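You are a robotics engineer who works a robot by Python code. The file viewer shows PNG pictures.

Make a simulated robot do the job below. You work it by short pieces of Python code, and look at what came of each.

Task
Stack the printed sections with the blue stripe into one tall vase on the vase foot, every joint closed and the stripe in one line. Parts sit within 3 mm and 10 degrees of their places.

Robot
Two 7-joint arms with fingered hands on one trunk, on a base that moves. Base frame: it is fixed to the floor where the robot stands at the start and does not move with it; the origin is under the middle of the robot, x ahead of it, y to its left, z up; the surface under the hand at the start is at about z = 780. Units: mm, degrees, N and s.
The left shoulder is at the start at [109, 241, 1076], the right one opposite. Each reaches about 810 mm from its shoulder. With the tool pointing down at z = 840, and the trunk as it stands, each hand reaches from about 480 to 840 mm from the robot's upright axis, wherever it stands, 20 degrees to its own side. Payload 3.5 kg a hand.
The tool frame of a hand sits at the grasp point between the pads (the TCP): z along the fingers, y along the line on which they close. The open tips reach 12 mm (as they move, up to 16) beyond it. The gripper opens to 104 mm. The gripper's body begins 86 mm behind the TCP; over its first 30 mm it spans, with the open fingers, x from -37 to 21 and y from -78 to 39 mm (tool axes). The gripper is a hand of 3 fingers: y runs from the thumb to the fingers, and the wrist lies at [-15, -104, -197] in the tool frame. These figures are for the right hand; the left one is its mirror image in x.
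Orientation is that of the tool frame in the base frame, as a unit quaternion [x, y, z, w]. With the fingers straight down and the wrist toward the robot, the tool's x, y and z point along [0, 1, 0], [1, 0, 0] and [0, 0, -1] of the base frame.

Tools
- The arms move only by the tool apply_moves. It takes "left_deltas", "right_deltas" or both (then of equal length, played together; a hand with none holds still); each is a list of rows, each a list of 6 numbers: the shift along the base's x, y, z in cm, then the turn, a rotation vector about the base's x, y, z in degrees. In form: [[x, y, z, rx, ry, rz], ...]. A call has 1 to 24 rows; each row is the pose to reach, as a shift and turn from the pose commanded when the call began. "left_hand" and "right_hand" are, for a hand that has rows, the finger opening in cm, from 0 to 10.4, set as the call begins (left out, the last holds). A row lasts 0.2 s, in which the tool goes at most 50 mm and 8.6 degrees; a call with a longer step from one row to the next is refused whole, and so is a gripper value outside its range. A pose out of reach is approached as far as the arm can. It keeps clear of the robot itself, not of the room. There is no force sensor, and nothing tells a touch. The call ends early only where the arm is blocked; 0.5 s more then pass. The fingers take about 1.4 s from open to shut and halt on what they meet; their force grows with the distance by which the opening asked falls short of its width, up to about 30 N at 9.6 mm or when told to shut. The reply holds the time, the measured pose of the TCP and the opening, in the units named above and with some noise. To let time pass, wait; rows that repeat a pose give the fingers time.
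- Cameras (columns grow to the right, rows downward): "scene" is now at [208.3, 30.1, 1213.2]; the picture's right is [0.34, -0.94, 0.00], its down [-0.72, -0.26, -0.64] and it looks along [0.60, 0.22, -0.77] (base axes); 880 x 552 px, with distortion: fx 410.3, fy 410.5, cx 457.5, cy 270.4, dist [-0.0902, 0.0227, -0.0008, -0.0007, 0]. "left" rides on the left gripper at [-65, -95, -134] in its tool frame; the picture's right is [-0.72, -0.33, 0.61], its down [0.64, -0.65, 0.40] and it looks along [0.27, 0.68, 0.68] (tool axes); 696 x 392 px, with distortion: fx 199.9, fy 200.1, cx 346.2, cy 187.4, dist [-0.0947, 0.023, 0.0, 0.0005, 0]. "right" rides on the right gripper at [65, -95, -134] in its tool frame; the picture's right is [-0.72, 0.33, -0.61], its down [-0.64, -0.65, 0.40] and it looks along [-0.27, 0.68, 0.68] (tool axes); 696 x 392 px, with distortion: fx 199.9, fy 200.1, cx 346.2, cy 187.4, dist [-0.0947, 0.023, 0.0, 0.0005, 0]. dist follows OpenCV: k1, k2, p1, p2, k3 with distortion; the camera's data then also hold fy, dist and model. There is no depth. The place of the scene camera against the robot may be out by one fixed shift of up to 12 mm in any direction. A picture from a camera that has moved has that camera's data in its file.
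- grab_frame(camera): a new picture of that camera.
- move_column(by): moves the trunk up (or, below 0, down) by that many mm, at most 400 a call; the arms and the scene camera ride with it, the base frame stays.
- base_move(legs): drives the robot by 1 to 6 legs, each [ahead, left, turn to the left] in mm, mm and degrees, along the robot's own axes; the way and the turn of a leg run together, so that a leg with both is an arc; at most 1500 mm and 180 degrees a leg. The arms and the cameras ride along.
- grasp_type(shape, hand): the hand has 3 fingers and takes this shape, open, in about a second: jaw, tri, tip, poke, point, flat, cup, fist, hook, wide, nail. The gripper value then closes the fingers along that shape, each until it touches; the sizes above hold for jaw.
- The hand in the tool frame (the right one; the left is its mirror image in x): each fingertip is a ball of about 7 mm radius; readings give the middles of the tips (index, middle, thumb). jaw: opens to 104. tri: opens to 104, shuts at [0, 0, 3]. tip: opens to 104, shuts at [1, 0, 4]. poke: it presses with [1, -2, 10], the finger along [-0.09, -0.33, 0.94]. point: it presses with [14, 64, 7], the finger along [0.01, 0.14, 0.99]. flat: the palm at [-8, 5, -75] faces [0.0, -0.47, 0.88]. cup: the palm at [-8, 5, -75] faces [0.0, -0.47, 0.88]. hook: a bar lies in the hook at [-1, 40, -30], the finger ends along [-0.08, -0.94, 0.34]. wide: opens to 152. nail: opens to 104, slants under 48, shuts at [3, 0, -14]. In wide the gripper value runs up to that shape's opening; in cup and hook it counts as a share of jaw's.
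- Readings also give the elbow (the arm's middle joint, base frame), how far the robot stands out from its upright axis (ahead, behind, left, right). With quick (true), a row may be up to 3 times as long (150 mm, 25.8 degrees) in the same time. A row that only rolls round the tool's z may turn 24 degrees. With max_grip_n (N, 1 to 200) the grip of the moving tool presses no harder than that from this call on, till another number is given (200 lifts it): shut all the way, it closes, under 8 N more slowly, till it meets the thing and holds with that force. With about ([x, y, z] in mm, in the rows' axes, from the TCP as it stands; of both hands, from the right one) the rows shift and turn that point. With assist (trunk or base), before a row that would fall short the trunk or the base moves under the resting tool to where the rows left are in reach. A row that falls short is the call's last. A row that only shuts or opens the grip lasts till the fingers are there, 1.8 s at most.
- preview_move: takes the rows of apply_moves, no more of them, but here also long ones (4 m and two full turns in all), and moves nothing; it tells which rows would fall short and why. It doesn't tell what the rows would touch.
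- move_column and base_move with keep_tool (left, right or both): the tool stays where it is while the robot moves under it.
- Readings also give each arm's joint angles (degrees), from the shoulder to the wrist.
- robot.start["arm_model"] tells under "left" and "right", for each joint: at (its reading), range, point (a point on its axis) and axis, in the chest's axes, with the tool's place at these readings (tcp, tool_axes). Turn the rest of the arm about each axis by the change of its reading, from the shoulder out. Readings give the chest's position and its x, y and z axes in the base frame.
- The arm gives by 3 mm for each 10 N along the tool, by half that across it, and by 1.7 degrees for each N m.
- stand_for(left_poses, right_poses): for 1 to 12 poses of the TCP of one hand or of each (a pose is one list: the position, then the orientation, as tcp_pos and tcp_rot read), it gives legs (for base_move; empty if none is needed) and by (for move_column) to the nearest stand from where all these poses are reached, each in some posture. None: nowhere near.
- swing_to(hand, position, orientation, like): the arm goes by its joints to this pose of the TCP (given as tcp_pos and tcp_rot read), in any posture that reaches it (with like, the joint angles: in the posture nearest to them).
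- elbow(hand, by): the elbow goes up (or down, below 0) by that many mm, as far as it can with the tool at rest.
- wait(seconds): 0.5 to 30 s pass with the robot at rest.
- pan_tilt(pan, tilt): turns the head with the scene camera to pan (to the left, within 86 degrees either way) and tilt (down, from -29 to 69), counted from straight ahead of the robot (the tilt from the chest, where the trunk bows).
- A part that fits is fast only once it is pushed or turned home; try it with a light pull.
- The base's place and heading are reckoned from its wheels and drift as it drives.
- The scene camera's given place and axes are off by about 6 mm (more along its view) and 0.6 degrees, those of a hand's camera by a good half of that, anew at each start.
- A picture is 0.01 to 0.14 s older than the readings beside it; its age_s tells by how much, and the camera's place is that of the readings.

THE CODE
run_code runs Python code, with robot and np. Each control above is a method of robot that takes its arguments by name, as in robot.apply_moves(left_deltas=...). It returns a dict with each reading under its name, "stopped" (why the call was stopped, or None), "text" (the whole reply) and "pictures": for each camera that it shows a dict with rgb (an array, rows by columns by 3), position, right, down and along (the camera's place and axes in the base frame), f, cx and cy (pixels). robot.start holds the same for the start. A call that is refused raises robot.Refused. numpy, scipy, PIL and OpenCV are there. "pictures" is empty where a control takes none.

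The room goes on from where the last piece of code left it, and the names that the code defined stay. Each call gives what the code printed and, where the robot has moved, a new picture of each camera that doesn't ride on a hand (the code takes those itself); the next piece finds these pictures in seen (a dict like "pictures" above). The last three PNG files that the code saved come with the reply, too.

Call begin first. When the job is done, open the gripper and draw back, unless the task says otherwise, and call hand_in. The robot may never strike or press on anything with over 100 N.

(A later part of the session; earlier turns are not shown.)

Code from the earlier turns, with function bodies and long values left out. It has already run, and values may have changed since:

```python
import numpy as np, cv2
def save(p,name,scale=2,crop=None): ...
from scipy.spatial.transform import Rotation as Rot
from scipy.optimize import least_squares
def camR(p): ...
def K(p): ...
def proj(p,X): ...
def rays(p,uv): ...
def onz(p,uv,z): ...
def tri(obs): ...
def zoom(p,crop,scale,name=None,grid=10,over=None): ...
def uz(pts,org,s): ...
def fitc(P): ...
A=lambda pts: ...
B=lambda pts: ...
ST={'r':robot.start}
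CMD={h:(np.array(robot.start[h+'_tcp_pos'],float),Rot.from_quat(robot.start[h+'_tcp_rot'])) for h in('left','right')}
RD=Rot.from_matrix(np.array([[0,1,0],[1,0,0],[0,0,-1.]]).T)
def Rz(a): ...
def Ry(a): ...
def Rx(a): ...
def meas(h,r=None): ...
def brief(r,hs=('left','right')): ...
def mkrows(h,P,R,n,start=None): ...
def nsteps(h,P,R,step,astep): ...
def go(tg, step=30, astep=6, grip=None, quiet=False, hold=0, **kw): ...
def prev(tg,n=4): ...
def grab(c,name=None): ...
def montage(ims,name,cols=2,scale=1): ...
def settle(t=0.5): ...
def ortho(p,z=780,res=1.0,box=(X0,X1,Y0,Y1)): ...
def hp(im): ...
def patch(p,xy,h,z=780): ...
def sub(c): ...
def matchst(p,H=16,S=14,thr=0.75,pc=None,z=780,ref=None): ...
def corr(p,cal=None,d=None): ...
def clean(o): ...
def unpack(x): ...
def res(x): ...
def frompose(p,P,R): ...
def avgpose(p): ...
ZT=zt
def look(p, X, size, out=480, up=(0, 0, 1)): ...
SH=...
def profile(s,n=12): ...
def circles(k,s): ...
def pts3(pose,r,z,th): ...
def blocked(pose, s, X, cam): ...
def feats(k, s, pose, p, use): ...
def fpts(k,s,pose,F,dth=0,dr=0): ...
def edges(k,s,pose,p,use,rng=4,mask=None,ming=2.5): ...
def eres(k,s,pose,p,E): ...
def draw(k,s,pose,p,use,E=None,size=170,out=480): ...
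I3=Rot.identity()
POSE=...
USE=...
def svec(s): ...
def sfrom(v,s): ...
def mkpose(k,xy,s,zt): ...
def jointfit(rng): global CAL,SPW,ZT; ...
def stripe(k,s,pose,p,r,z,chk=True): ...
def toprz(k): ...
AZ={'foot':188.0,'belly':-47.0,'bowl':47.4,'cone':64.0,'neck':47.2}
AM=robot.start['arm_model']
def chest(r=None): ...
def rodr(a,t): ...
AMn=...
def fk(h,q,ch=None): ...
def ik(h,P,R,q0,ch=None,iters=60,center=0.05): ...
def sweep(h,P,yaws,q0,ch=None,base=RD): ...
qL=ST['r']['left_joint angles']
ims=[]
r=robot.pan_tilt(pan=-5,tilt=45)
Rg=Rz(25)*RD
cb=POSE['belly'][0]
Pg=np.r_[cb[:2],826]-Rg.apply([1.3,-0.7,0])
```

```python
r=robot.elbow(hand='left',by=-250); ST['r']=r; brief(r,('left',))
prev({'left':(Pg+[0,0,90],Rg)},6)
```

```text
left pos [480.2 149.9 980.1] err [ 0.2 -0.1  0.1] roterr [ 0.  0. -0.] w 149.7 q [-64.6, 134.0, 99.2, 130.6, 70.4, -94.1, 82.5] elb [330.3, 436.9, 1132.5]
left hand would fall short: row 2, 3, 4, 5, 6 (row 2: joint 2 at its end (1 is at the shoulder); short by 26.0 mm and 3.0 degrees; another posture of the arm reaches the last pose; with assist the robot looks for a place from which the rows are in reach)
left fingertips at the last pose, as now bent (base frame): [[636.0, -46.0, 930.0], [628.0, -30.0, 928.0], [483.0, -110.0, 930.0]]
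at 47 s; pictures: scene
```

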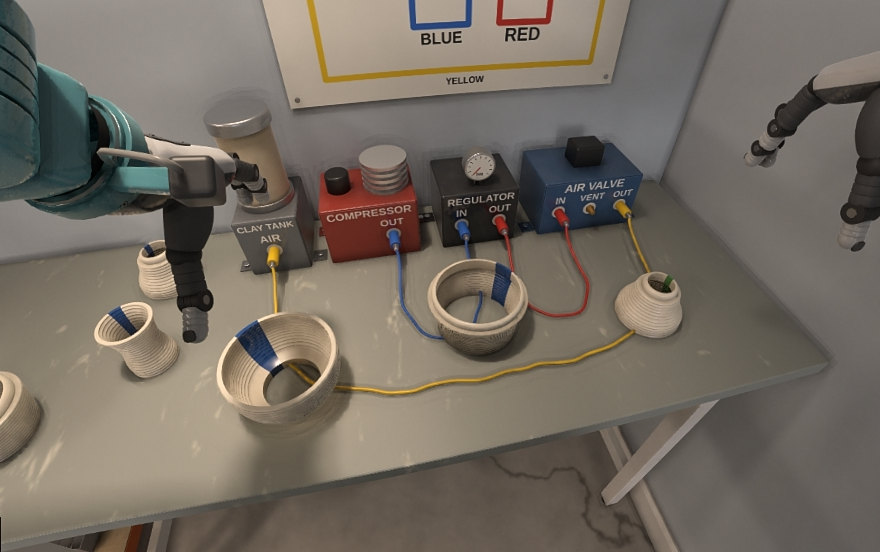

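```python
go({'left':((450,450,980),RD)})
r=robot.elbow(hand='left',by=-150); ST['r']=r; brief(r,('left',))
prev({'left':((540,200,950),RD)},6)
```

```text
left pos [451.4 451.4 979.5] err [ 1.4  1.4 -0.5] roterr [0. 0. 0.] w 149.7 q [-41.9, 82.3, 78.8, 119.4, 83.4, -77.5, 22.5] elb [102.0, 543.5, 1072.2]
left pos [451.8 450.9 979.7] err [ 1.8  0.9 -0.3] roterr [-0.2 -0.2  0. ] w 149.7 q [38.4, 54.4, 25.4, 119.5, 62.5, -113.6, 11.7] elb [200.1, 492.3, 940.8]
every row is in reach
left fingertips at the last pose, as now bent (base frame): [[622.0, 194.0, 964.0], [622.0, 211.0, 962.0], [457.0, 200.0, 964.0]]
at 52 s; pictures: scene
```

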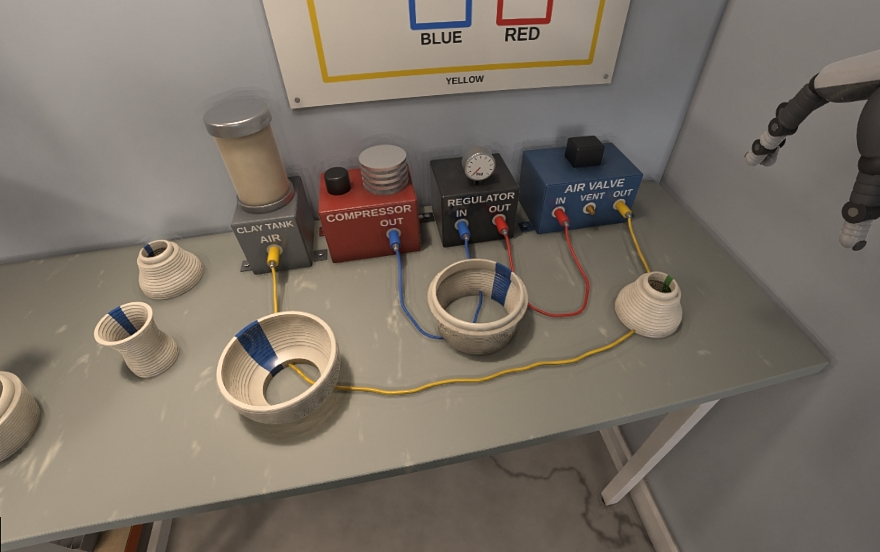

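```python
go({'left':((520,200,950),RD)})
r=prev({'left':(Pg+[0,0,80],Rg)},6)
if 'every row is in reach' in r['text']:
    go({'left':(Pg+[0,0,80],Rg)}); settle()
    p=grab('left','l8'); save(p,'a.png',2)
    prev({'left':(Pg,Rg)},4)
```

```text
left pos [522.1 200.3 950.5] err [2.1 0.3 0.5] roterr [0.  0.  0.2] w 149.7 q [81.8, 45.6, -48.5, 125.3, 54.6, -104.4, 60.1] elb [322.2, 438.8, 1010.9]
every row is in reach
left fingertips at the last pose, as now bent (base frame): [[636.0, -46.0, 920.0], [628.0, -30.0, 918.0], [483.0, -110.0, 920.0]]
left pos [558.7 -74.1 905.5] err [ 0.4  0.9 -0.5] roterr [ 0.4  0.2 -0.1] w 149.7 q [108.0, -8.3, -90.6, 75.7, 58.7, -101.4, 105.2] elb [400.4, 165.9, 1102.1]
every row is in reach
left fingertips at the last pose, as now bent (base frame): [[636.0, -46.0, 840.0], [628.0, -30.0, 838.0], [483.0, -110.0, 840.0]]
at 57 s; pictures: scene, a.png
```

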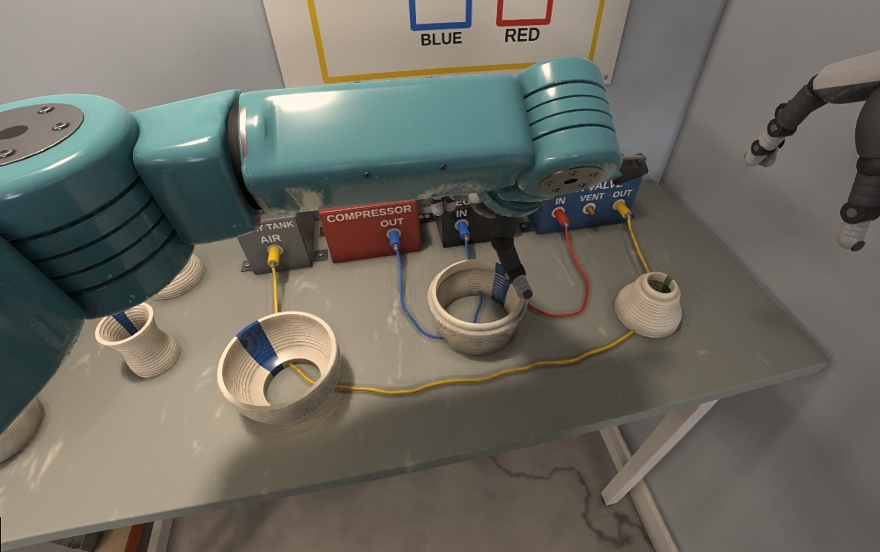

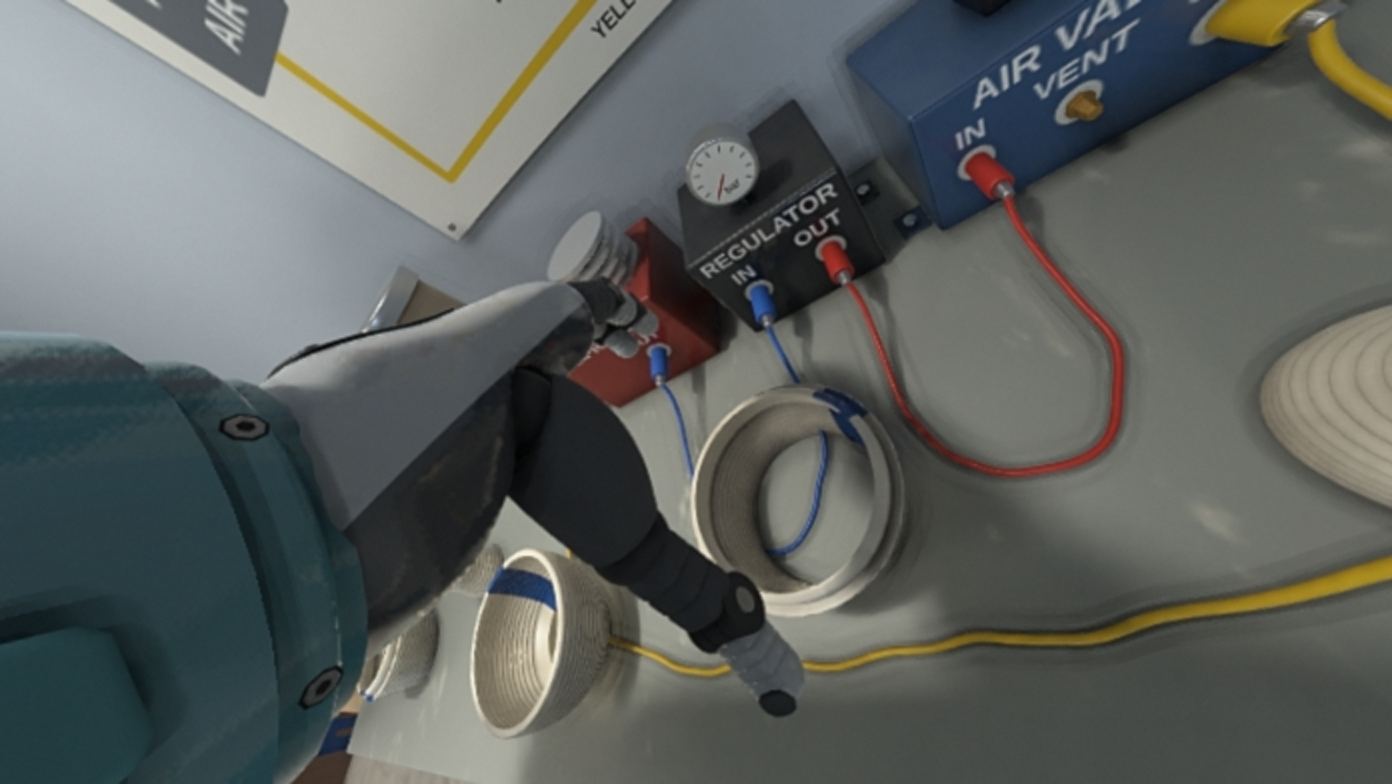

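```python
def handmask(p):
    H,W=p['rgb'].shape[:2]; M=np.zeros((H,W),np.uint8); st=p['st']
    for h in('left','right'):
        P,R=meas(h,st); tips=np.array(st[h+'_fingertips']); sx=1 if h=='right' else -1
        segs=[]
        t=tips[2]; j=np.array([t[0],max(t[1],-68),min(t[2]-19,-14) if t[1]>-72 else -22]); segs+=[(t,j,9.5),(j,np.array([0,j[1]*.6-12,-50]),12),(np.array([0,j[1]*.6-12,-50]),np.array([0,-32,-85]),19)]
        for t,x in zip(tips[:2],(10*sx,-14*sx)):
            j=np.array([t[0],min(t[1]+3,75),t[2]-30]); segs+=[(t,j,10),(j,np.array([x,32,-78]),11),(np.array([x,32,-78]),np.array([x,-55,-125]),17)]
        segs+=[(np.array([-8*sx,-55,-130]),np.array([-15*sx,-104,-197]),40)]
        for a,b,rad in segs:
            for f in np.linspace(0,1,8):
                X=P+R.apply(a+(b-a)*f); v=X-p['position']; d=np.linalg.norm(v)
                if v@p['along']<0.3*d or d<rad+5: continue
                e1=np.cross(v,[.3,.2,1]); e1/=np.linalg.norm(e1); e2=np.cross(v/d,e1); th=np.linspace(0,6.28,16)
                Y=X+rad*(np.cos(th)[:,None]*e1+np.sin(th)[:,None]*e2)
                if ((Y-p['position'])@p['along']).min()<0.25*d: continue
                cv2.fillConvexPoly(M,np.round(proj(p,Y)).astype(np.int32),1)
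    if p['cam']!='scene':
        pl=np.array([(0,155),(130,175),(270,130),(300,140),(290,200),(255,252),(190,335),(165,392),(0,392)])
        if p['cam']=='right': pl[:,0]=695-pl[:,0]
        cv2.fillPoly(M,[pl],1)
    return M>0
def G(c,name=None):
    p=corr(avgpose(grab(c))); p['mask']=handmask(p)
    if name: VW[name]=p
    return p
VW={}
def fitpose(k,pose,ps,dof=(0,1),rngs=(6,3,2),use=None,prior=None,show=None,s=None,verbose=True):
    s=s or SH[k]; use=use or USE[k]; O0,R0=pose; dof=list(dof); piv=np.array([0,0,s['H']*.6]); C=O0+R0.apply(piv)
    def mk(x):
        v=np.zeros(6); v[dof]=x; R=Rot.from_rotvec(np.radians(R0.apply(v[3:])))*R0
        return C+v[:3]-R.apply(piv),R
    x=np.zeros(len(dof)); sg=np.array(prior or [20,20,20,10,10,10])[dof]
    for rng in rngs:
        Es=[edges(k,s,mk(x),p,use,rng,p.get('mask')) for p in ps]
        def f(x):
            po=mk(x); r=np.concatenate([eres(k,s,po,p,E)/0.6 for p,E in zip(ps,Es) if E]); return np.r_[np.sign(r)*np.sqrt(np.log1p(r*r)),x/sg]
        so=least_squares(f,x,x_scale=1.0,diff_step=None); x=so.x
    po=mk(x); sd=np.sqrt(np.diag(np.linalg.inv(so.jac.T@so.jac)))
    if verbose: print(k,'O',po[0].round(1),'axis',po[1].apply([0,0,1]).round(3),'x',x.round(1),'sd',sd.round(2),'n',[len(E['F']) if E else 0 for E in Es],'rms',[round(float(np.median(np.abs(eres(k,s,po,p,E)))),2) if E else None for p,E in zip(ps,Es)])
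    if show: montage([draw(k,s,po,p,use,E,out=600) for p,E in zip(ps,Es)],show,min(3,len(ps)))
    return po
p=G('left','b0'); po=fitpose('belly',POSE['belly'],[p],show='a.png')
im=p['rgb'].copy(); im[p['mask']]//=2; im[p['mask'],0]+=80; save(im,'b.png',1.5)
go({'left':(Pg+[0,0,25],Rg)},step=15)
go({'left':(Pg,Rg)},step=8); settle()
p=G('left','b1'); po=fitpose('belly',POSE['belly'],[p]); save(p,'c.png',2)
P,R=meas('left'); print('belly ledge centre in tool',R.inv().apply(po[0]+[0,0,SH['belly']['H']]-P))
```

```text
belly O [557.7 -75.5 779.7] axis [0. 0. 1.] x [ 0.6 -1.4] sd [0.11 0.12] n [112] rms [0.25]
left pos [558.4 -75.3 851.6] err [ 0.1 -0.3  0.6] roterr [ 0.2  0.  -0.2] w 149.7 q [103.7, -8.4, -95.4, 76.0, 56.0, -97.3, 108.6] elb [401.9, 166.6, 1073.5]
left pos [560.  -75.1 827. ] err [ 1.7 -0.1  1. ] roterr [ 0.2  0.1 -0.2] w 149.7 q [99.5, -8.9, -95.3, 74.6, 51.7, -96.7, 108.3] elb [399.8, 167.5, 1053.3]
belly O [559.2 -74.5 779.7] axis [0. 0. 1.] x [ 2.1 -0.4] sd [0.36 0.44] n [28] rms [0.4]
belly ledge centre in tool [ 0.82902665 -0.24024009 -6.82076376]
at 60 s; pictures: scene, a.png, b.png, c.png
```

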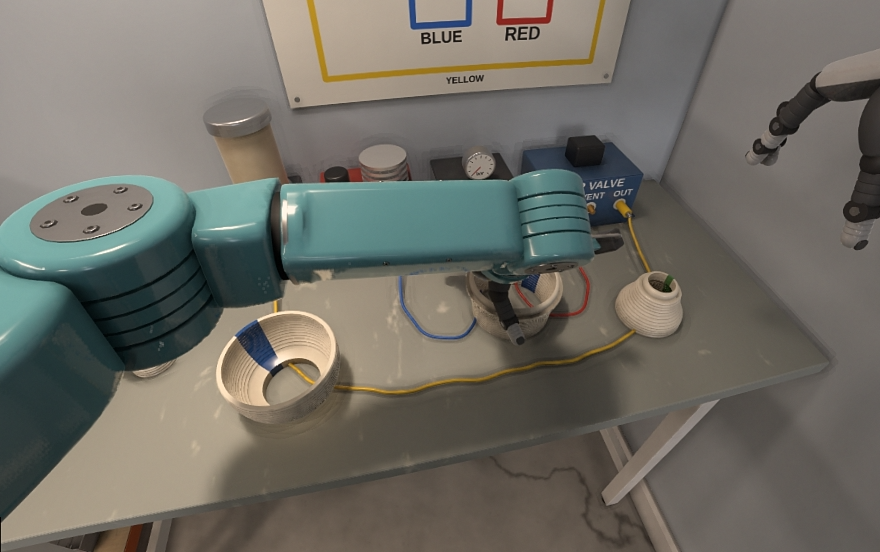

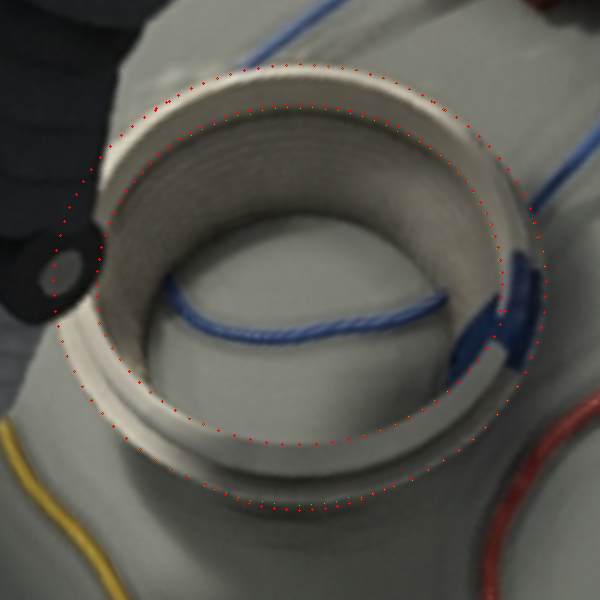

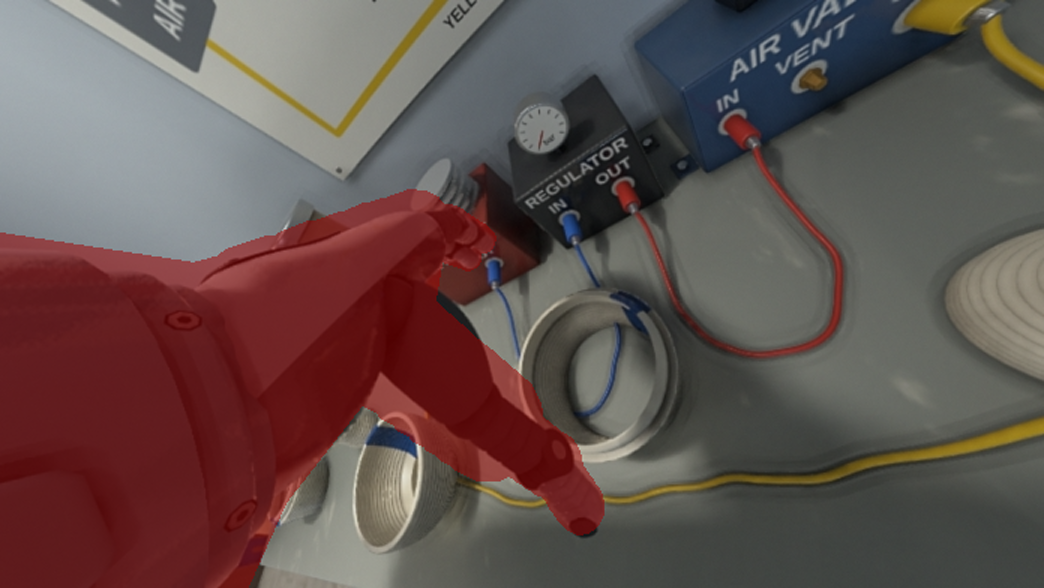

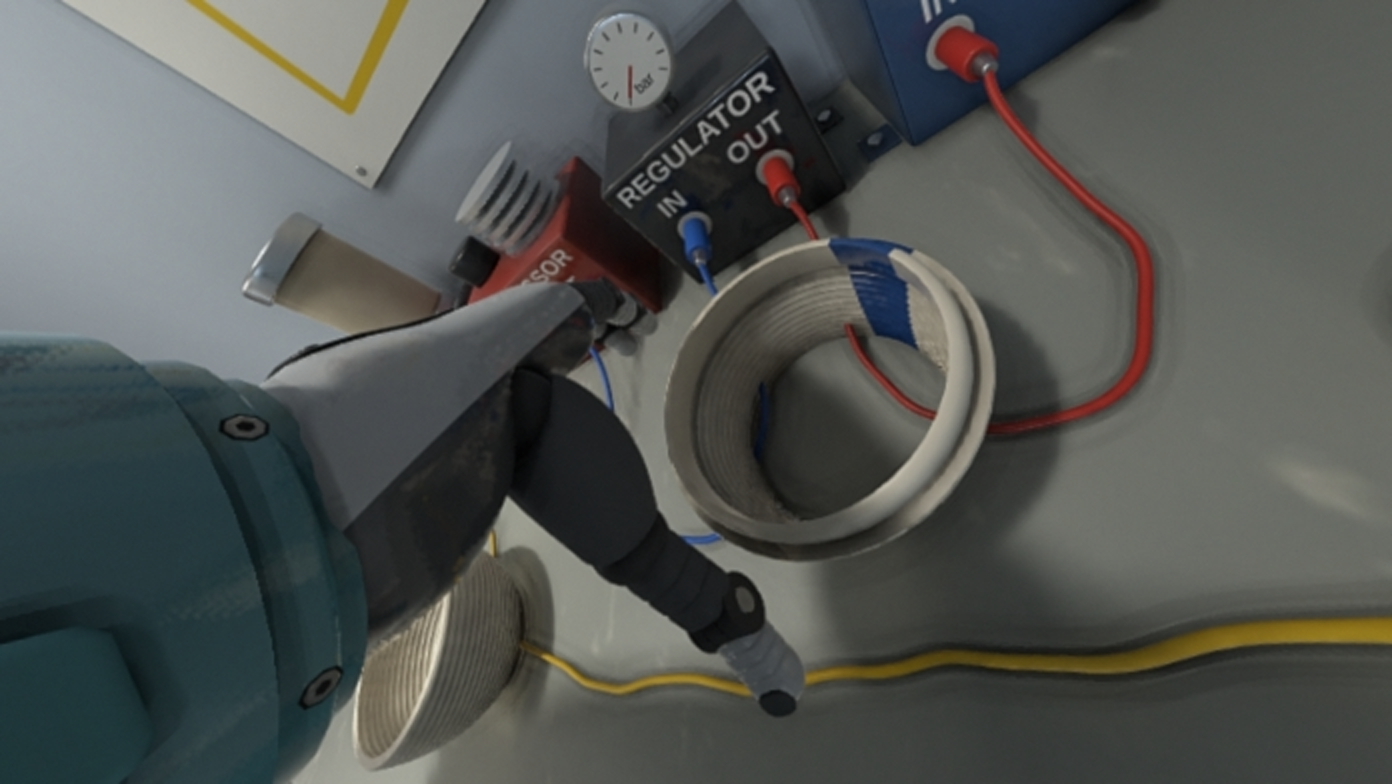

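```python
p=VW['b1']; settle(1); p2=G('left','b2'); pr=G('right','b2r'); ps=G('scene','b2s')
uv=np.array([(665,420),(700,300),(830,240),(940,280),(970,370),(940,480),(830,545),(720,510)])/2
c,r_,e=fitc(onz(p,uv,843)); print(c,r_,e)
po=fitpose('belly',(np.r_[c,ZT],I3),[p2,pr,ps],dof=(0,1,2,3,4),show='a.png')
print(stripe('belly',SH['belly'],po,p2,*toprz('belly')),stripe('belly',SH['belly'],po,pr,*toprz('belly')))
P,R=meas('left'); print('in tool',R.inv().apply(po[0]+[0,0,54]-P)); print(ST['r']['left_fingertips'])
save(pr,'b.png',2)
```

```text
[ 575.27922425 -124.15593017] 57.99549282587847 3.0058281345742794
belly O [ 575.2 -123.6  779.7] axis [0.005 0.006 1.   ] x [ 0.1  0.7  0.  -0.3  0.3] sd [0.11 0.06 0.14 0.13 0.13] n [148, 130, 122] rms [0.28, 0.22, 0.36]
(-43.6, 27.7, 316.4) (-43.4, 28.0, 316.6)
in tool [-50.49623575  -6.33717897  -6.84415834]
[[-6.5, 82.1, -14.5], [11.1, 82.0, -12.0], [0.0, -82.9, -14.0]]
at 61 s; pictures: scene, a.png, b.png
```

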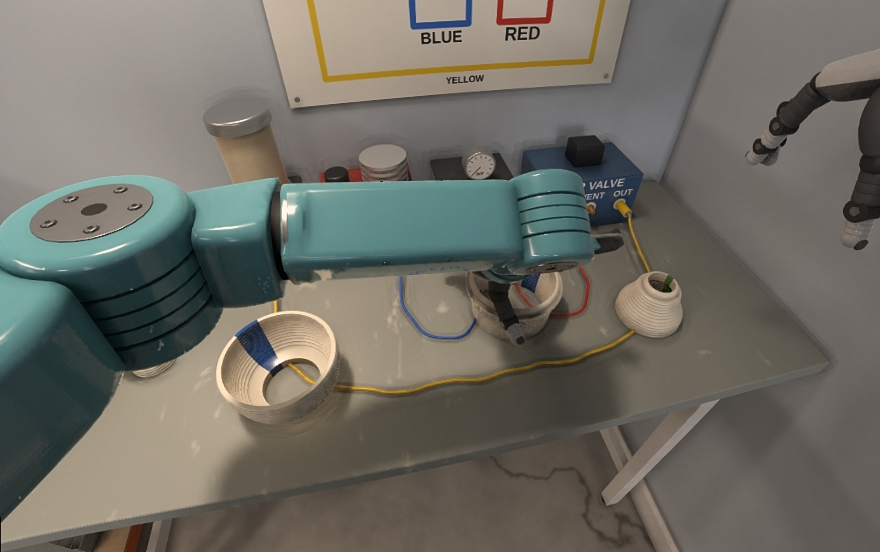

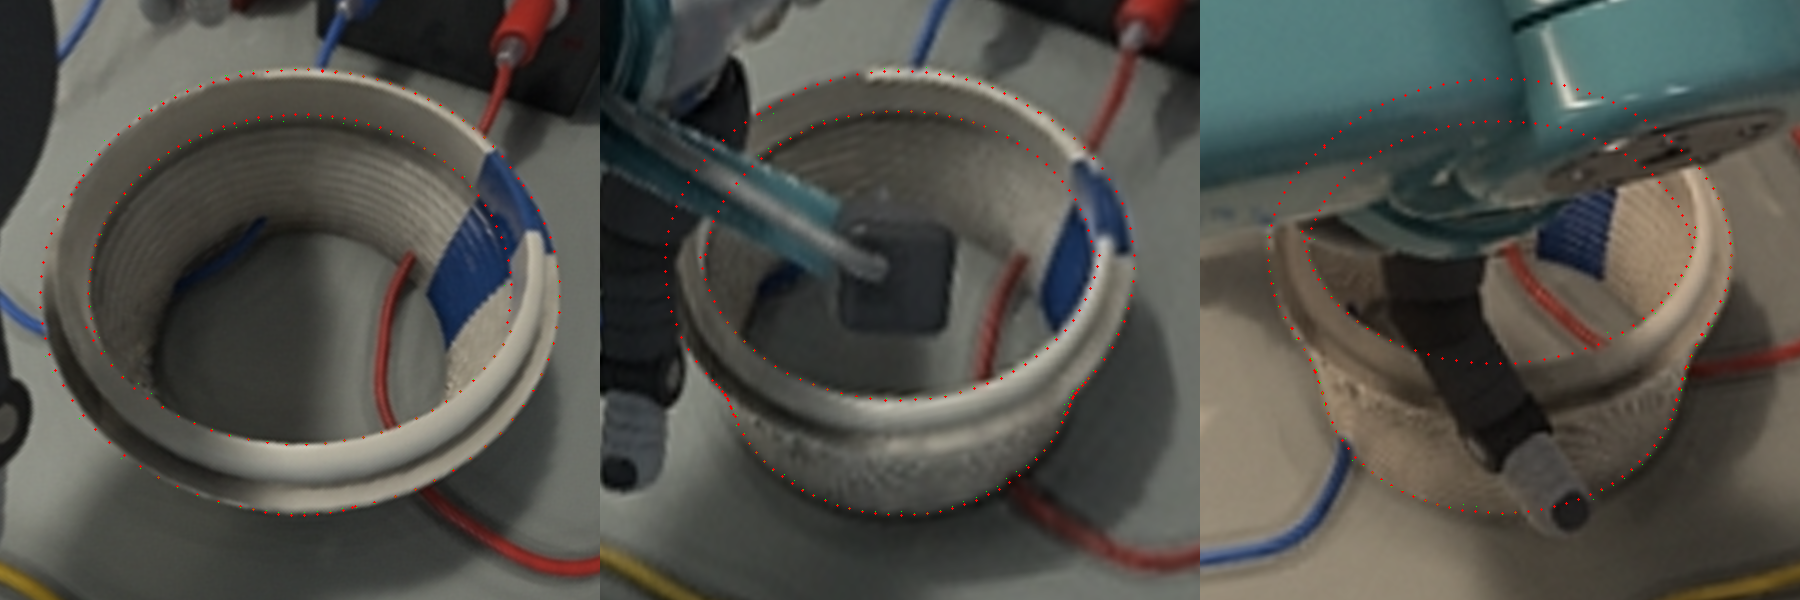

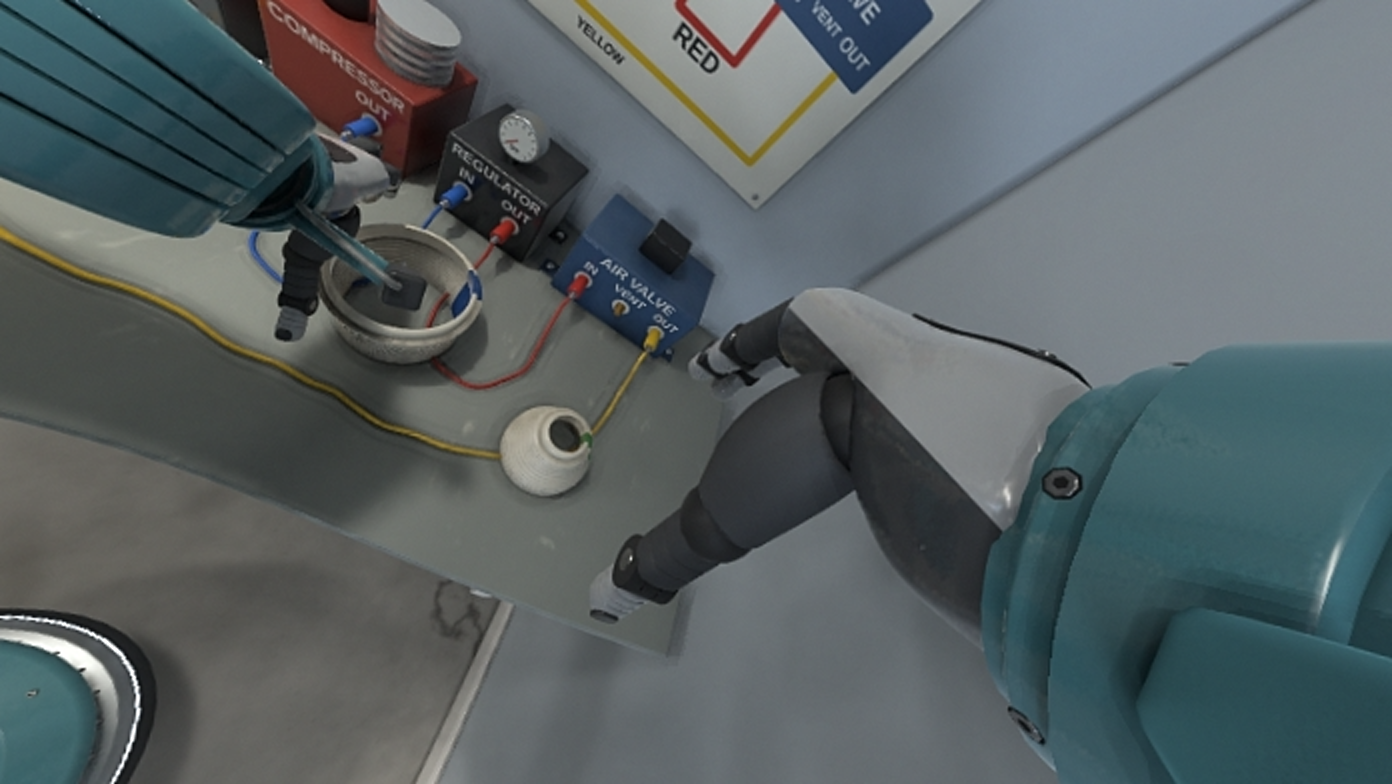

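```python
POSE['belly']=(np.r_[po[0][:2],ZT],I3); AZ['belly']=-43.5
go({'left':(Pg+[0,0,60],None)},step=15)
Rg=Rz(20)*RD
Pg=np.r_[POSE['belly'][0][:2],828]-Rg.apply([1.3,-0.7,0])
r=prev({'left':(Pg+[0,0,55],Rg)},4)
r2=prev({'left':(Pg,Rg)},4)
```

```text
left pos [558.  -75.1 886.1] err [-0.3 -0.1  0.1] roterr [ 0.2  0.1 -0.3] w 149.7 q [104.5, -8.3, -89.8, 76.3, 54.9, -101.9, 105.4] elb [401.4, 166.4, 1083.2]
every row is in reach
left fingertips at the last pose, as now bent (base frame): [[656.0, -102.0, 897.0], [650.0, -86.0, 895.0], [499.0, -153.0, 897.0]]
every row is in reach
left fingertips at the last pose, as now bent (base frame): [[656.0, -102.0, 842.0], [650.0, -86.0, 840.0], [499.0, -153.0, 842.0]]
at 62 s; pictures: scene
```

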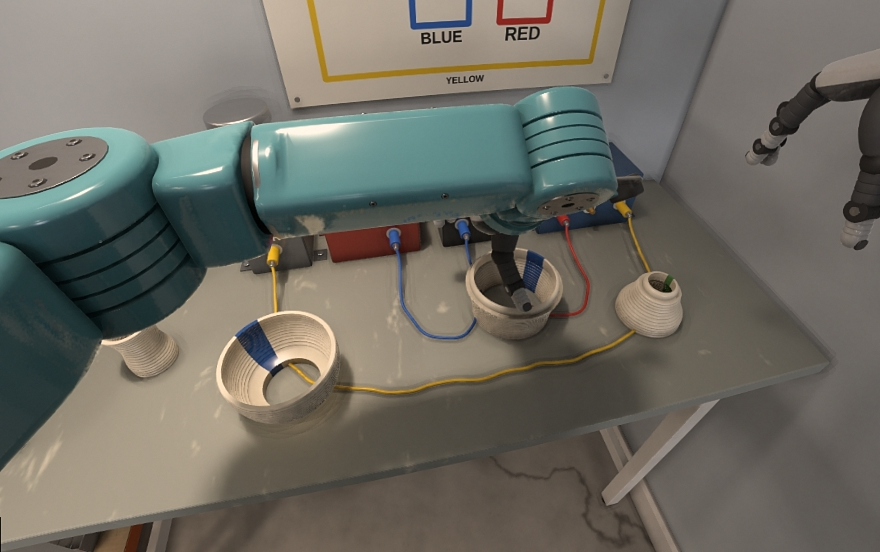

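```python
print(tri([(VW['b1'],np.array([701,255])/2),(VW['b2r'],np.array([441,205])/2)]))
print(tri([(VW['b1'],np.array([790,197])/2),(VW['b2r'],np.array([494,243])/2)]))
go({'left':(Pg+[0,0,55],Rg)},step=15)
for dz in (35,22,14,8,4,0):
    go({'left':(Pg+[0,0,dz],Rg)},step=6,quiet=True); settle()
    p=G('left','b3'); pr=G('right')
    po=fitpose('belly',POSE['belly'],[p,pr],dof=(0,1,2,3,4),rngs=(5,2),verbose=False)
    P,R=meas('left'); d=po[0]-POSE['belly'][0]
    print(dz,P,'belly moved',d.round(1),po[1].apply([0,0,1]).round(3),'in tool',R.inv().apply(po[0]+[0,0,54]-P).round(1),ST['r']['left_fingertips'])
    if np.linalg.norm(d)>3.5: break
save(p,'a.png',2); save(look(pr,P,220,700),'b.png',1)
```

```text
(array([670.19674275, -78.19790581, 832.05178035]), [array([-1.3,  0.9]), array([0.8, 0.5])])
(array([ 682.93329322, -134.44616721,  826.14217864]), [array([ 0.8, -0.1]), array([-0.2, -0.3])])
left pos [ 574.5 -126.2  882.4] err [-1.8 -1.6 -0.6] roterr [ 0.2  0.4 -0. ] w 149.7 q [104.1, -18.5, -89.7, 58.8, 53.2, -94.8, 95.6] elb [381.9, 118.3, 1078.3]
35 [ 576.2 -124.9  864. ] belly moved [-1.4 -0.   1. ] [ 0.019 -0.001  1.   ] in tool [ 1.9 -1.7 29.3] [[-6.5, 82.1, -14.5], [11.1, 82.0, -12.0], [0.0, -82.9, -14.0]]
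22 [ 576.9 -124.9  849.5] belly moved [-1.  -0.3 -0.2] [ 0.016 -0.002  1.   ] in tool [ 1.9 -2.1 16. ] [[-6.5, 82.1, -14.5], [11.1, 82.0, -12.0], [0.0, -82.9, -14.0]]
14 [ 576.9 -124.5  841.1] belly moved [-0.2  0.4 -0.2] [0.012 0.002 1.   ] in tool [ 1.8 -1.3  7.6] [[-6.5, 82.1, -14.5], [11.1, 82.0, -12.0], [0.0, -82.9, -14.0]]
8 [ 577.5 -126.2  835.9] belly moved [-0.1 -0.7  0.4] [0.004 0.001 1.   ] in tool [ 2.6 -1.6  1.8] [[-6.5, 82.1, -14.5], [11.1, 82.0, -12.0], [0.0, -82.9, -14.0]]
4 [ 577.1 -124.2  832.6] belly moved [0.3 0.1 0.3] [0.002 0.002 1.   ] in tool [ 1.2 -1.3 -1.4] [[-6.5, 82.1, -14.5], [11.1, 82.0, -12.0], [0.0, -82.9, -14.0]]
0 [ 576.2 -124.3  828.7] belly moved [-0.5  0.2  0.5] [0.014 0.001 1.   ] in tool [ 1.3 -1.1 -5.6] [[-6.5, 82.1, -14.5], [11.1, 82.0, -12.0], [0.0, -82.9, -14.0]]
at 71 s; pictures: scene, a.png, b.png
```

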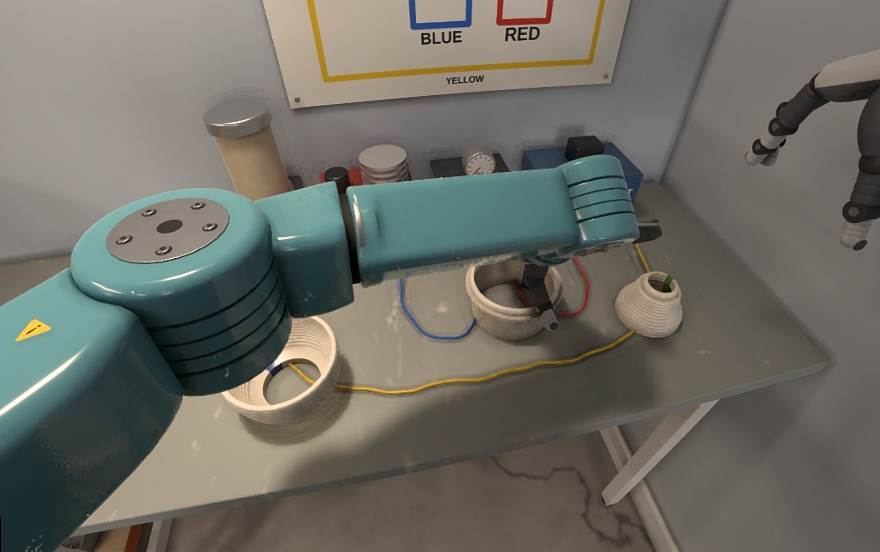

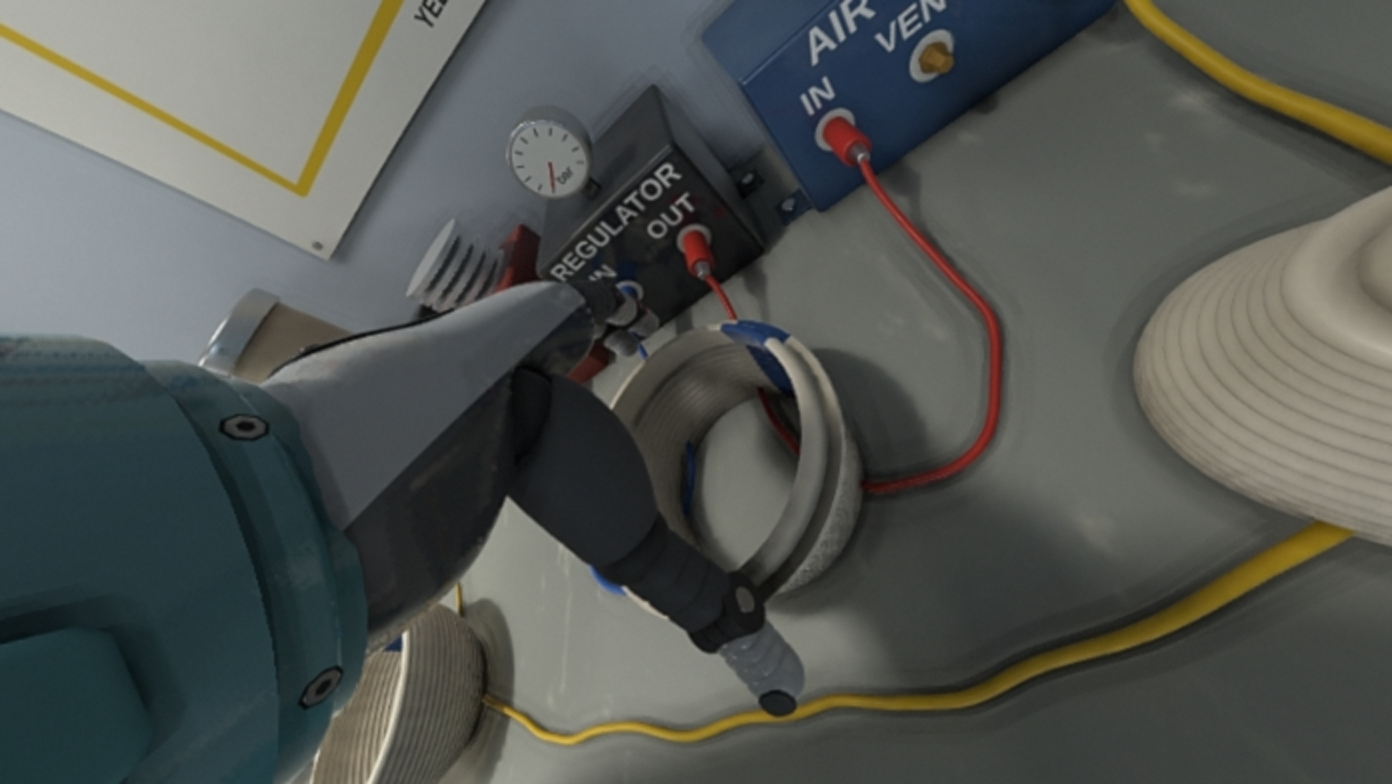

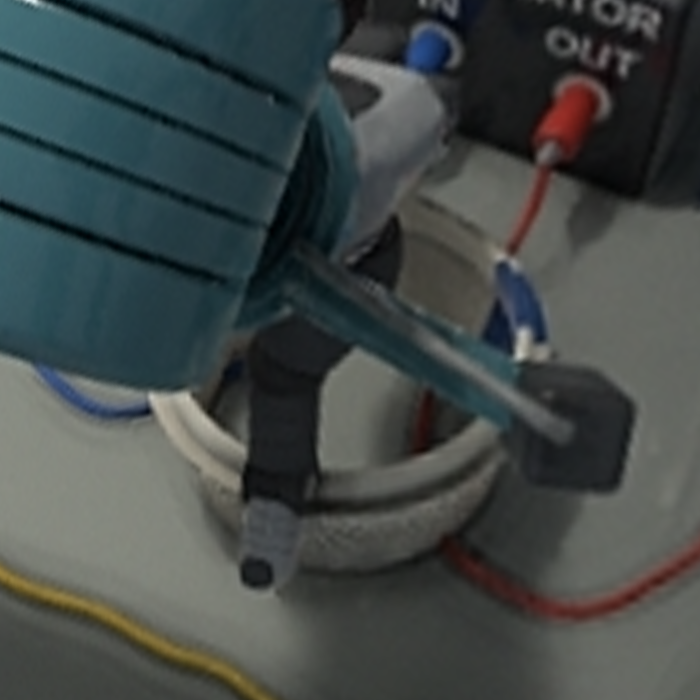

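```python
go({'left':(Pg+[0,0,-2],Rg)},step=2,grip={'left':140},quiet=True); settle()
p=G('left'); po=fitpose('belly',POSE['belly'],[p],rngs=(5,2))
if np.linalg.norm(po[0]-POSE['belly'][0])<3:
    r=go({'left':(None,None)},grip={'left':100},max_grip_n=15); r=settle(1); print(r['left_gripper_width'],r['left_fingertips'])
    p=G('left','b4'); po=fitpose('belly',POSE['belly'],[p,G('right')],dof=(0,1,2,3,4),rngs=(5,2))
    P,R=meas('left'); print('in tool',R.inv().apply(po[0]+[0,0,54]-P).round(1))
    go({'left':(Pg+[0,0,20],Rg)},step=5); r=settle(); print(r['left_gripper_width'],r['left_fingertips'])
    P2,R2=meas('left'); p=G('left','b5'); po=fitpose('belly',(po[0]+P2-P,po[1]),[p,G('right')],dof=(0,1,2,3,4),rngs=(5,2),show='b.png')
    print('in tool',R2.inv().apply(po[0]+po[1].apply([0,0,54])-P2).round(1))
save(p,'a.png',2)
```

```text
belly O [ 575.9 -123.3  779.7] axis [0. 0. 1.] x [0.7 0.4] sd [0.12 0.09] n [97] rms [0.21]
left pos [ 576.3 -125.8  828.9] err [-0.  -1.2  2.9] roterr [-0.1  0.5 -0. ] w 122.5 q [98.6, -18.7, -94.5, 57.6, 50.8, -89.9, 98.3] elb [380.4, 114.2, 1052.9]
120.8 [[-6.9, 67.2, -2.1], [10.5, 64.4, 1.2], [-0.2, -69.3, -3.8]]
belly O [ 575.  -124.5  780. ] axis [0.001 0.002 1.   ] x [-0.2 -0.8  0.3 -0.1  0. ] sd [0.18 0.12 0.31 0.16 0.22] n [76, 96] rms [0.26, 0.21]
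in tool [ 0.9 -2.3 -5.7]
left pos [ 575.6 -124.   847.4] err [-0.7  0.6 -0.6] roterr [0.1 0.2 0.1] w 120.2 q [100.6, -18.3, -92.6, 58.9, 51.4, -92.1, 97.7] elb [385.3, 121.5, 1061.8]
120.2 [[-6.2, 67.2, -2.3], [11.7, 62.7, 1.6], [-0.2, -69.3, -3.8]]
belly O [ 573.3 -124.2  800. ] axis [ 0.008 -0.008  1.   ] x [ 0.1 -0.4  0.7  0.6  0.4] sd [0.18 0.12 0.31 0.18 0.23] n [73, 97] rms [0.23, 0.28]
in tool [ 0.3 -2.2 -6.4]
at 76 s; pictures: scene, b.png, a.png
```

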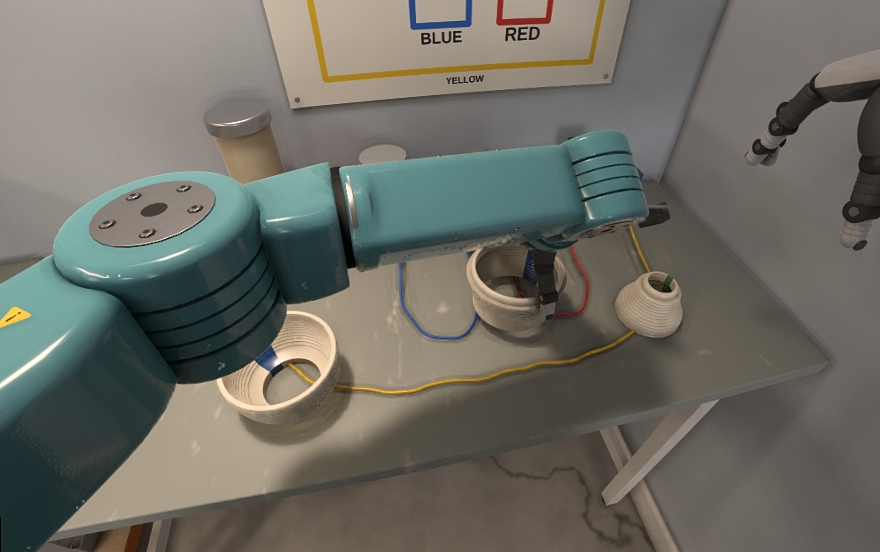

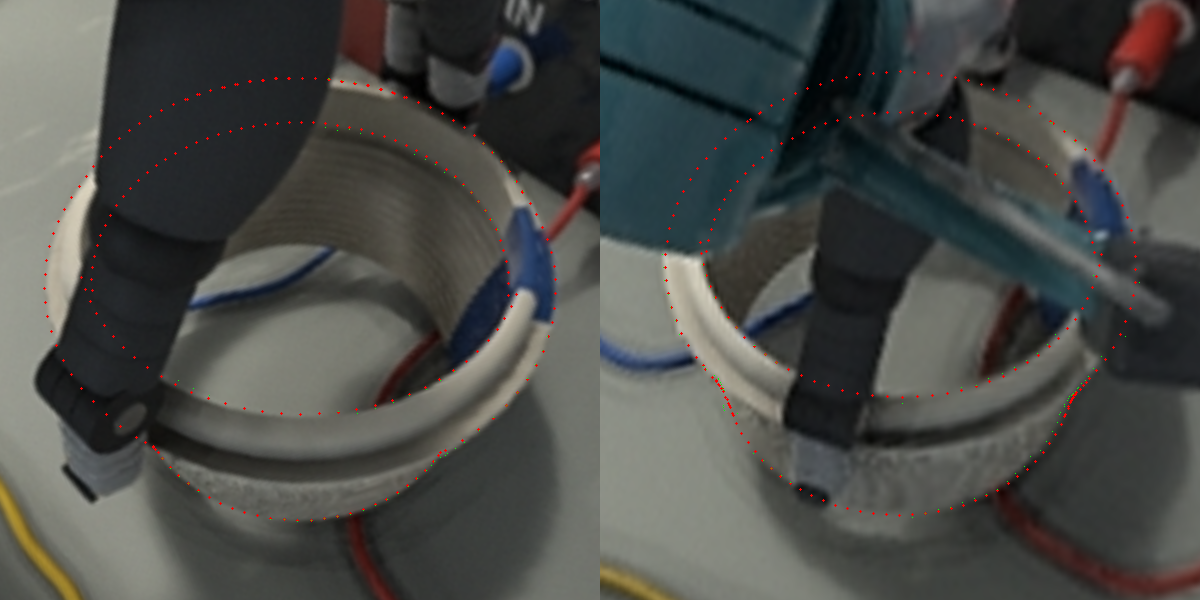

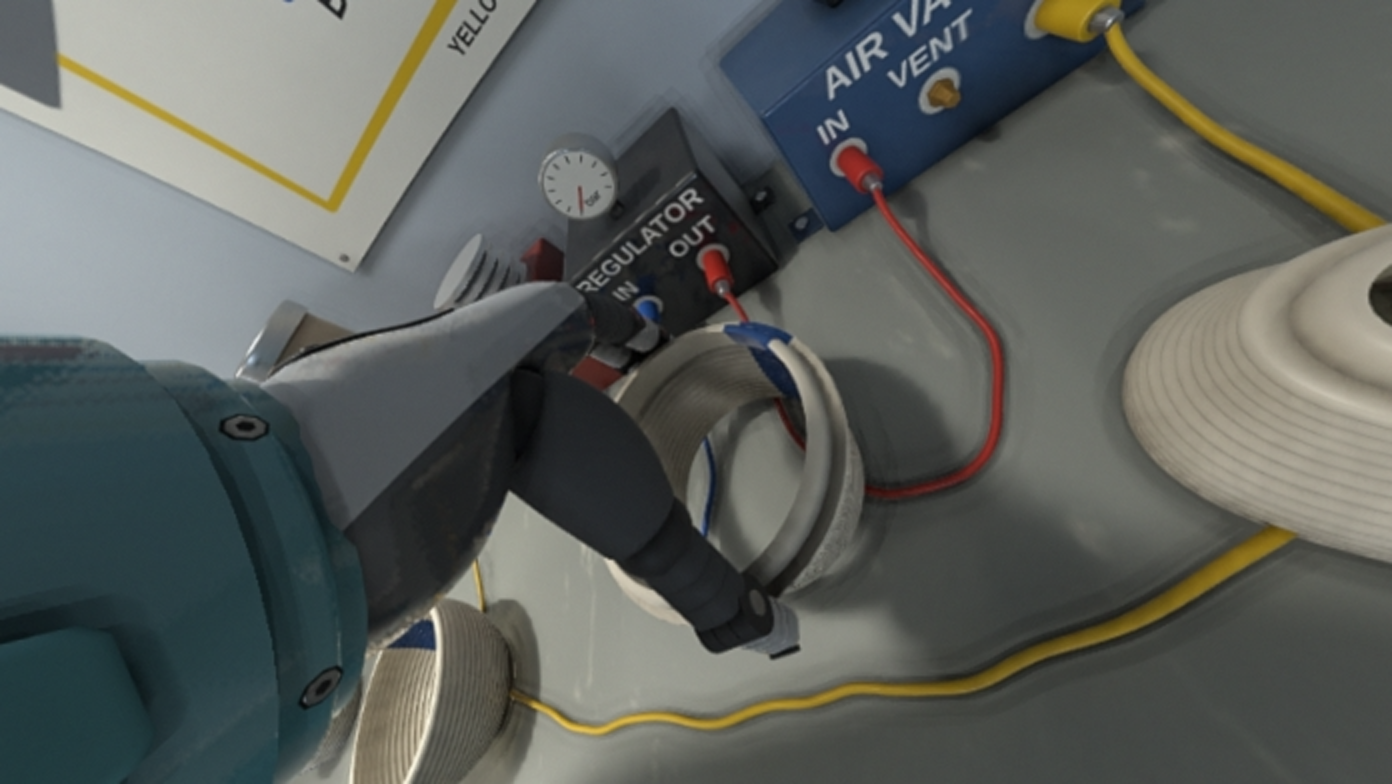

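```python
def sgo(tg,**kw):
    tg={h:(np.array(v[0] if v[0] is not None else CMD[h][0],float),v[1] if v[1] is not None else CMD[h][1]) for h,v in tg.items()}
    n=min(24,max(nsteps(h,*tg[h],30,6) for h in tg))
    r=robot.preview_move(**{h+'_deltas':[[float(x) for x in row] for row in mkrows(h,*tg[h],n)] for h in tg})
    if 'fall short' in r['text']: print(r['text']); raise RuntimeError('would fall short')
    r=go(tg,**kw)
    if r['stopped']: raise RuntimeError('stopped')
    return r
def intool(h,po):
    P,R=meas(h); return R.inv().apply(po[0]-P),R.inv()*po[1]
def fromtool(h,rel,pr=None):
    P,R=pr or meas(h); return P+R.apply(rel[0]),R*rel[1]
REL=intool('left',(po[0],po[1]*Rz(AZ['belly'])))   # part x axis = stripe
sgo({'left':((550,-70,940),Rz(10)*RD)},step=18,astep=4)
sgo({'left':((510,150,940),Rz(-30)*RD)},step=20,astep=4)
sgo({'left':((470,350,945),Rz(-70)*RD)},step=20,astep=4)
r=robot.pan_tilt(pan=55,tilt=35); ST['r']=r
print(r['left_gripper_width'],r['left_fingertips'])
prev({'left':((432,490,925),Rz(-108.5)*RD)},8)
```

```text
left pos [551.7 -68.9 939.5] err [ 1.7  1.1 -0.5] roterr [-0.2 -0.1  0.3] w 119.4 q [110.9, -1.6, -87.0, 85.9, 59.4, -97.3, 94.7] elb [406.4, 205.0, 1117.4]
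left pos [511.  150.2 940.1] err [1.  0.2 0.1] roterr [-0.2  0.3  0.2] w 119.3 q [107.5, 53.4, -81.5, 123.3, 73.4, -70.3, 43.4] elb [310.2, 465.3, 1093.5]
left pos [470.7 350.8 945.1] err [0.7 0.8 0.1] roterr [ 0.  -0.2  0. ] w 119.7 q [99.0, 79.9, -73.2, 102.7, 118.7, -76.1, -47.6] elb [188.1, 532.2, 1085.7]
119.7 [[-6.1, 66.2, -2.2], [11.7, 62.7, 1.6], [-0.2, -69.3, -3.8]]
every row is in reach
left fingertips at the last pose, as now bent (base frame): [[406.0, 429.0, 927.0], [423.0, 427.0, 924.0], [455.0, 556.0, 929.0]]
at 85 s; pictures: scene
```

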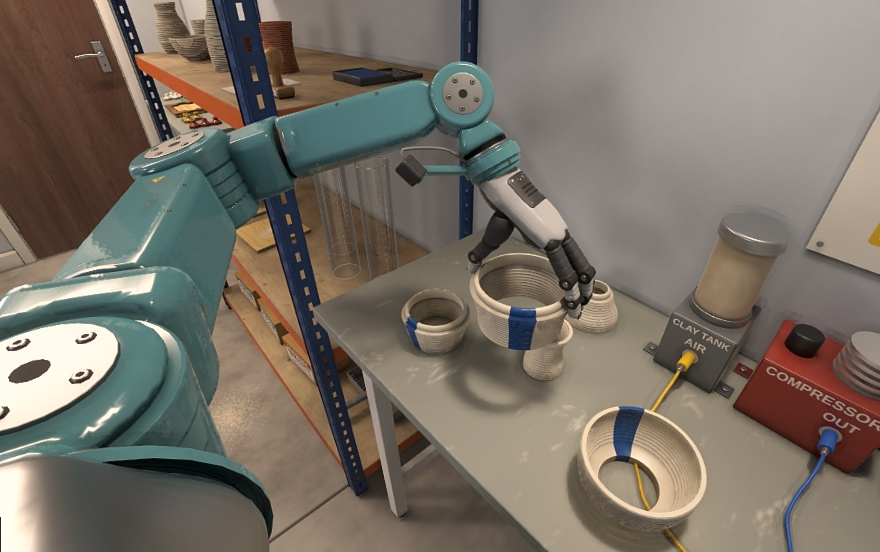

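```python
sgo({'left':((432,490,935),Rz(-108.5)*RD)},step=15,astep=4)
sgo({'left':((432,490,905),None)},step=8)
r=robot.pan_tilt(pan=60,tilt=35); ST['r']=r; settle()
pl=G('left','f0l'); ps=G('scene','f0s')
pb=fitpose('belly',fromtool('left',REL),[pl,ps],dof=(0,1,2,3,4),show='a.png')
print(stripe('belly',SH['belly'],pb,ps,57,30),stripe('belly',SH['belly'],pb,pl,*toprz('belly')))
save(pl,'b.png',2)
montage([draw('foot',SH['foot'],POSE['foot'],p,USE['foot'],size=220,out=700) for p in(pl,ps)],'c.png',2)
```

```text
left pos [432.2 490.6 935.2] err [0.2 0.6 0.2] roterr [-0.3  0.1  0.1] w 119.3 q [96.7, 74.9, -70.0, 68.9, 120.4, -114.2, -103.6] elb [212.0, 525.8, 1077.2]
left pos [432.3 489.5 905.4] err [ 0.3 -0.5  0.4] roterr [-0.2  0.1  0.2] w 117.8 q [92.5, 75.7, -70.8, 70.3, 120.4, -109.9, -105.9] elb [206.8, 524.8, 1071.6]
belly O [435.  491.3 854.7] axis [-0.045  0.034  0.998] x [ 0.2  1.  -3.3  2.   1.9] sd [0.12 0.12 0.14 0.2  0.23] n [66, 138] rms [0.4, 0.2]
(-167.7, 22.3, 4.2) (-169.8, 27.9, 362.1)
at 91 s; pictures: scene, a.png, b.png, c.png
```

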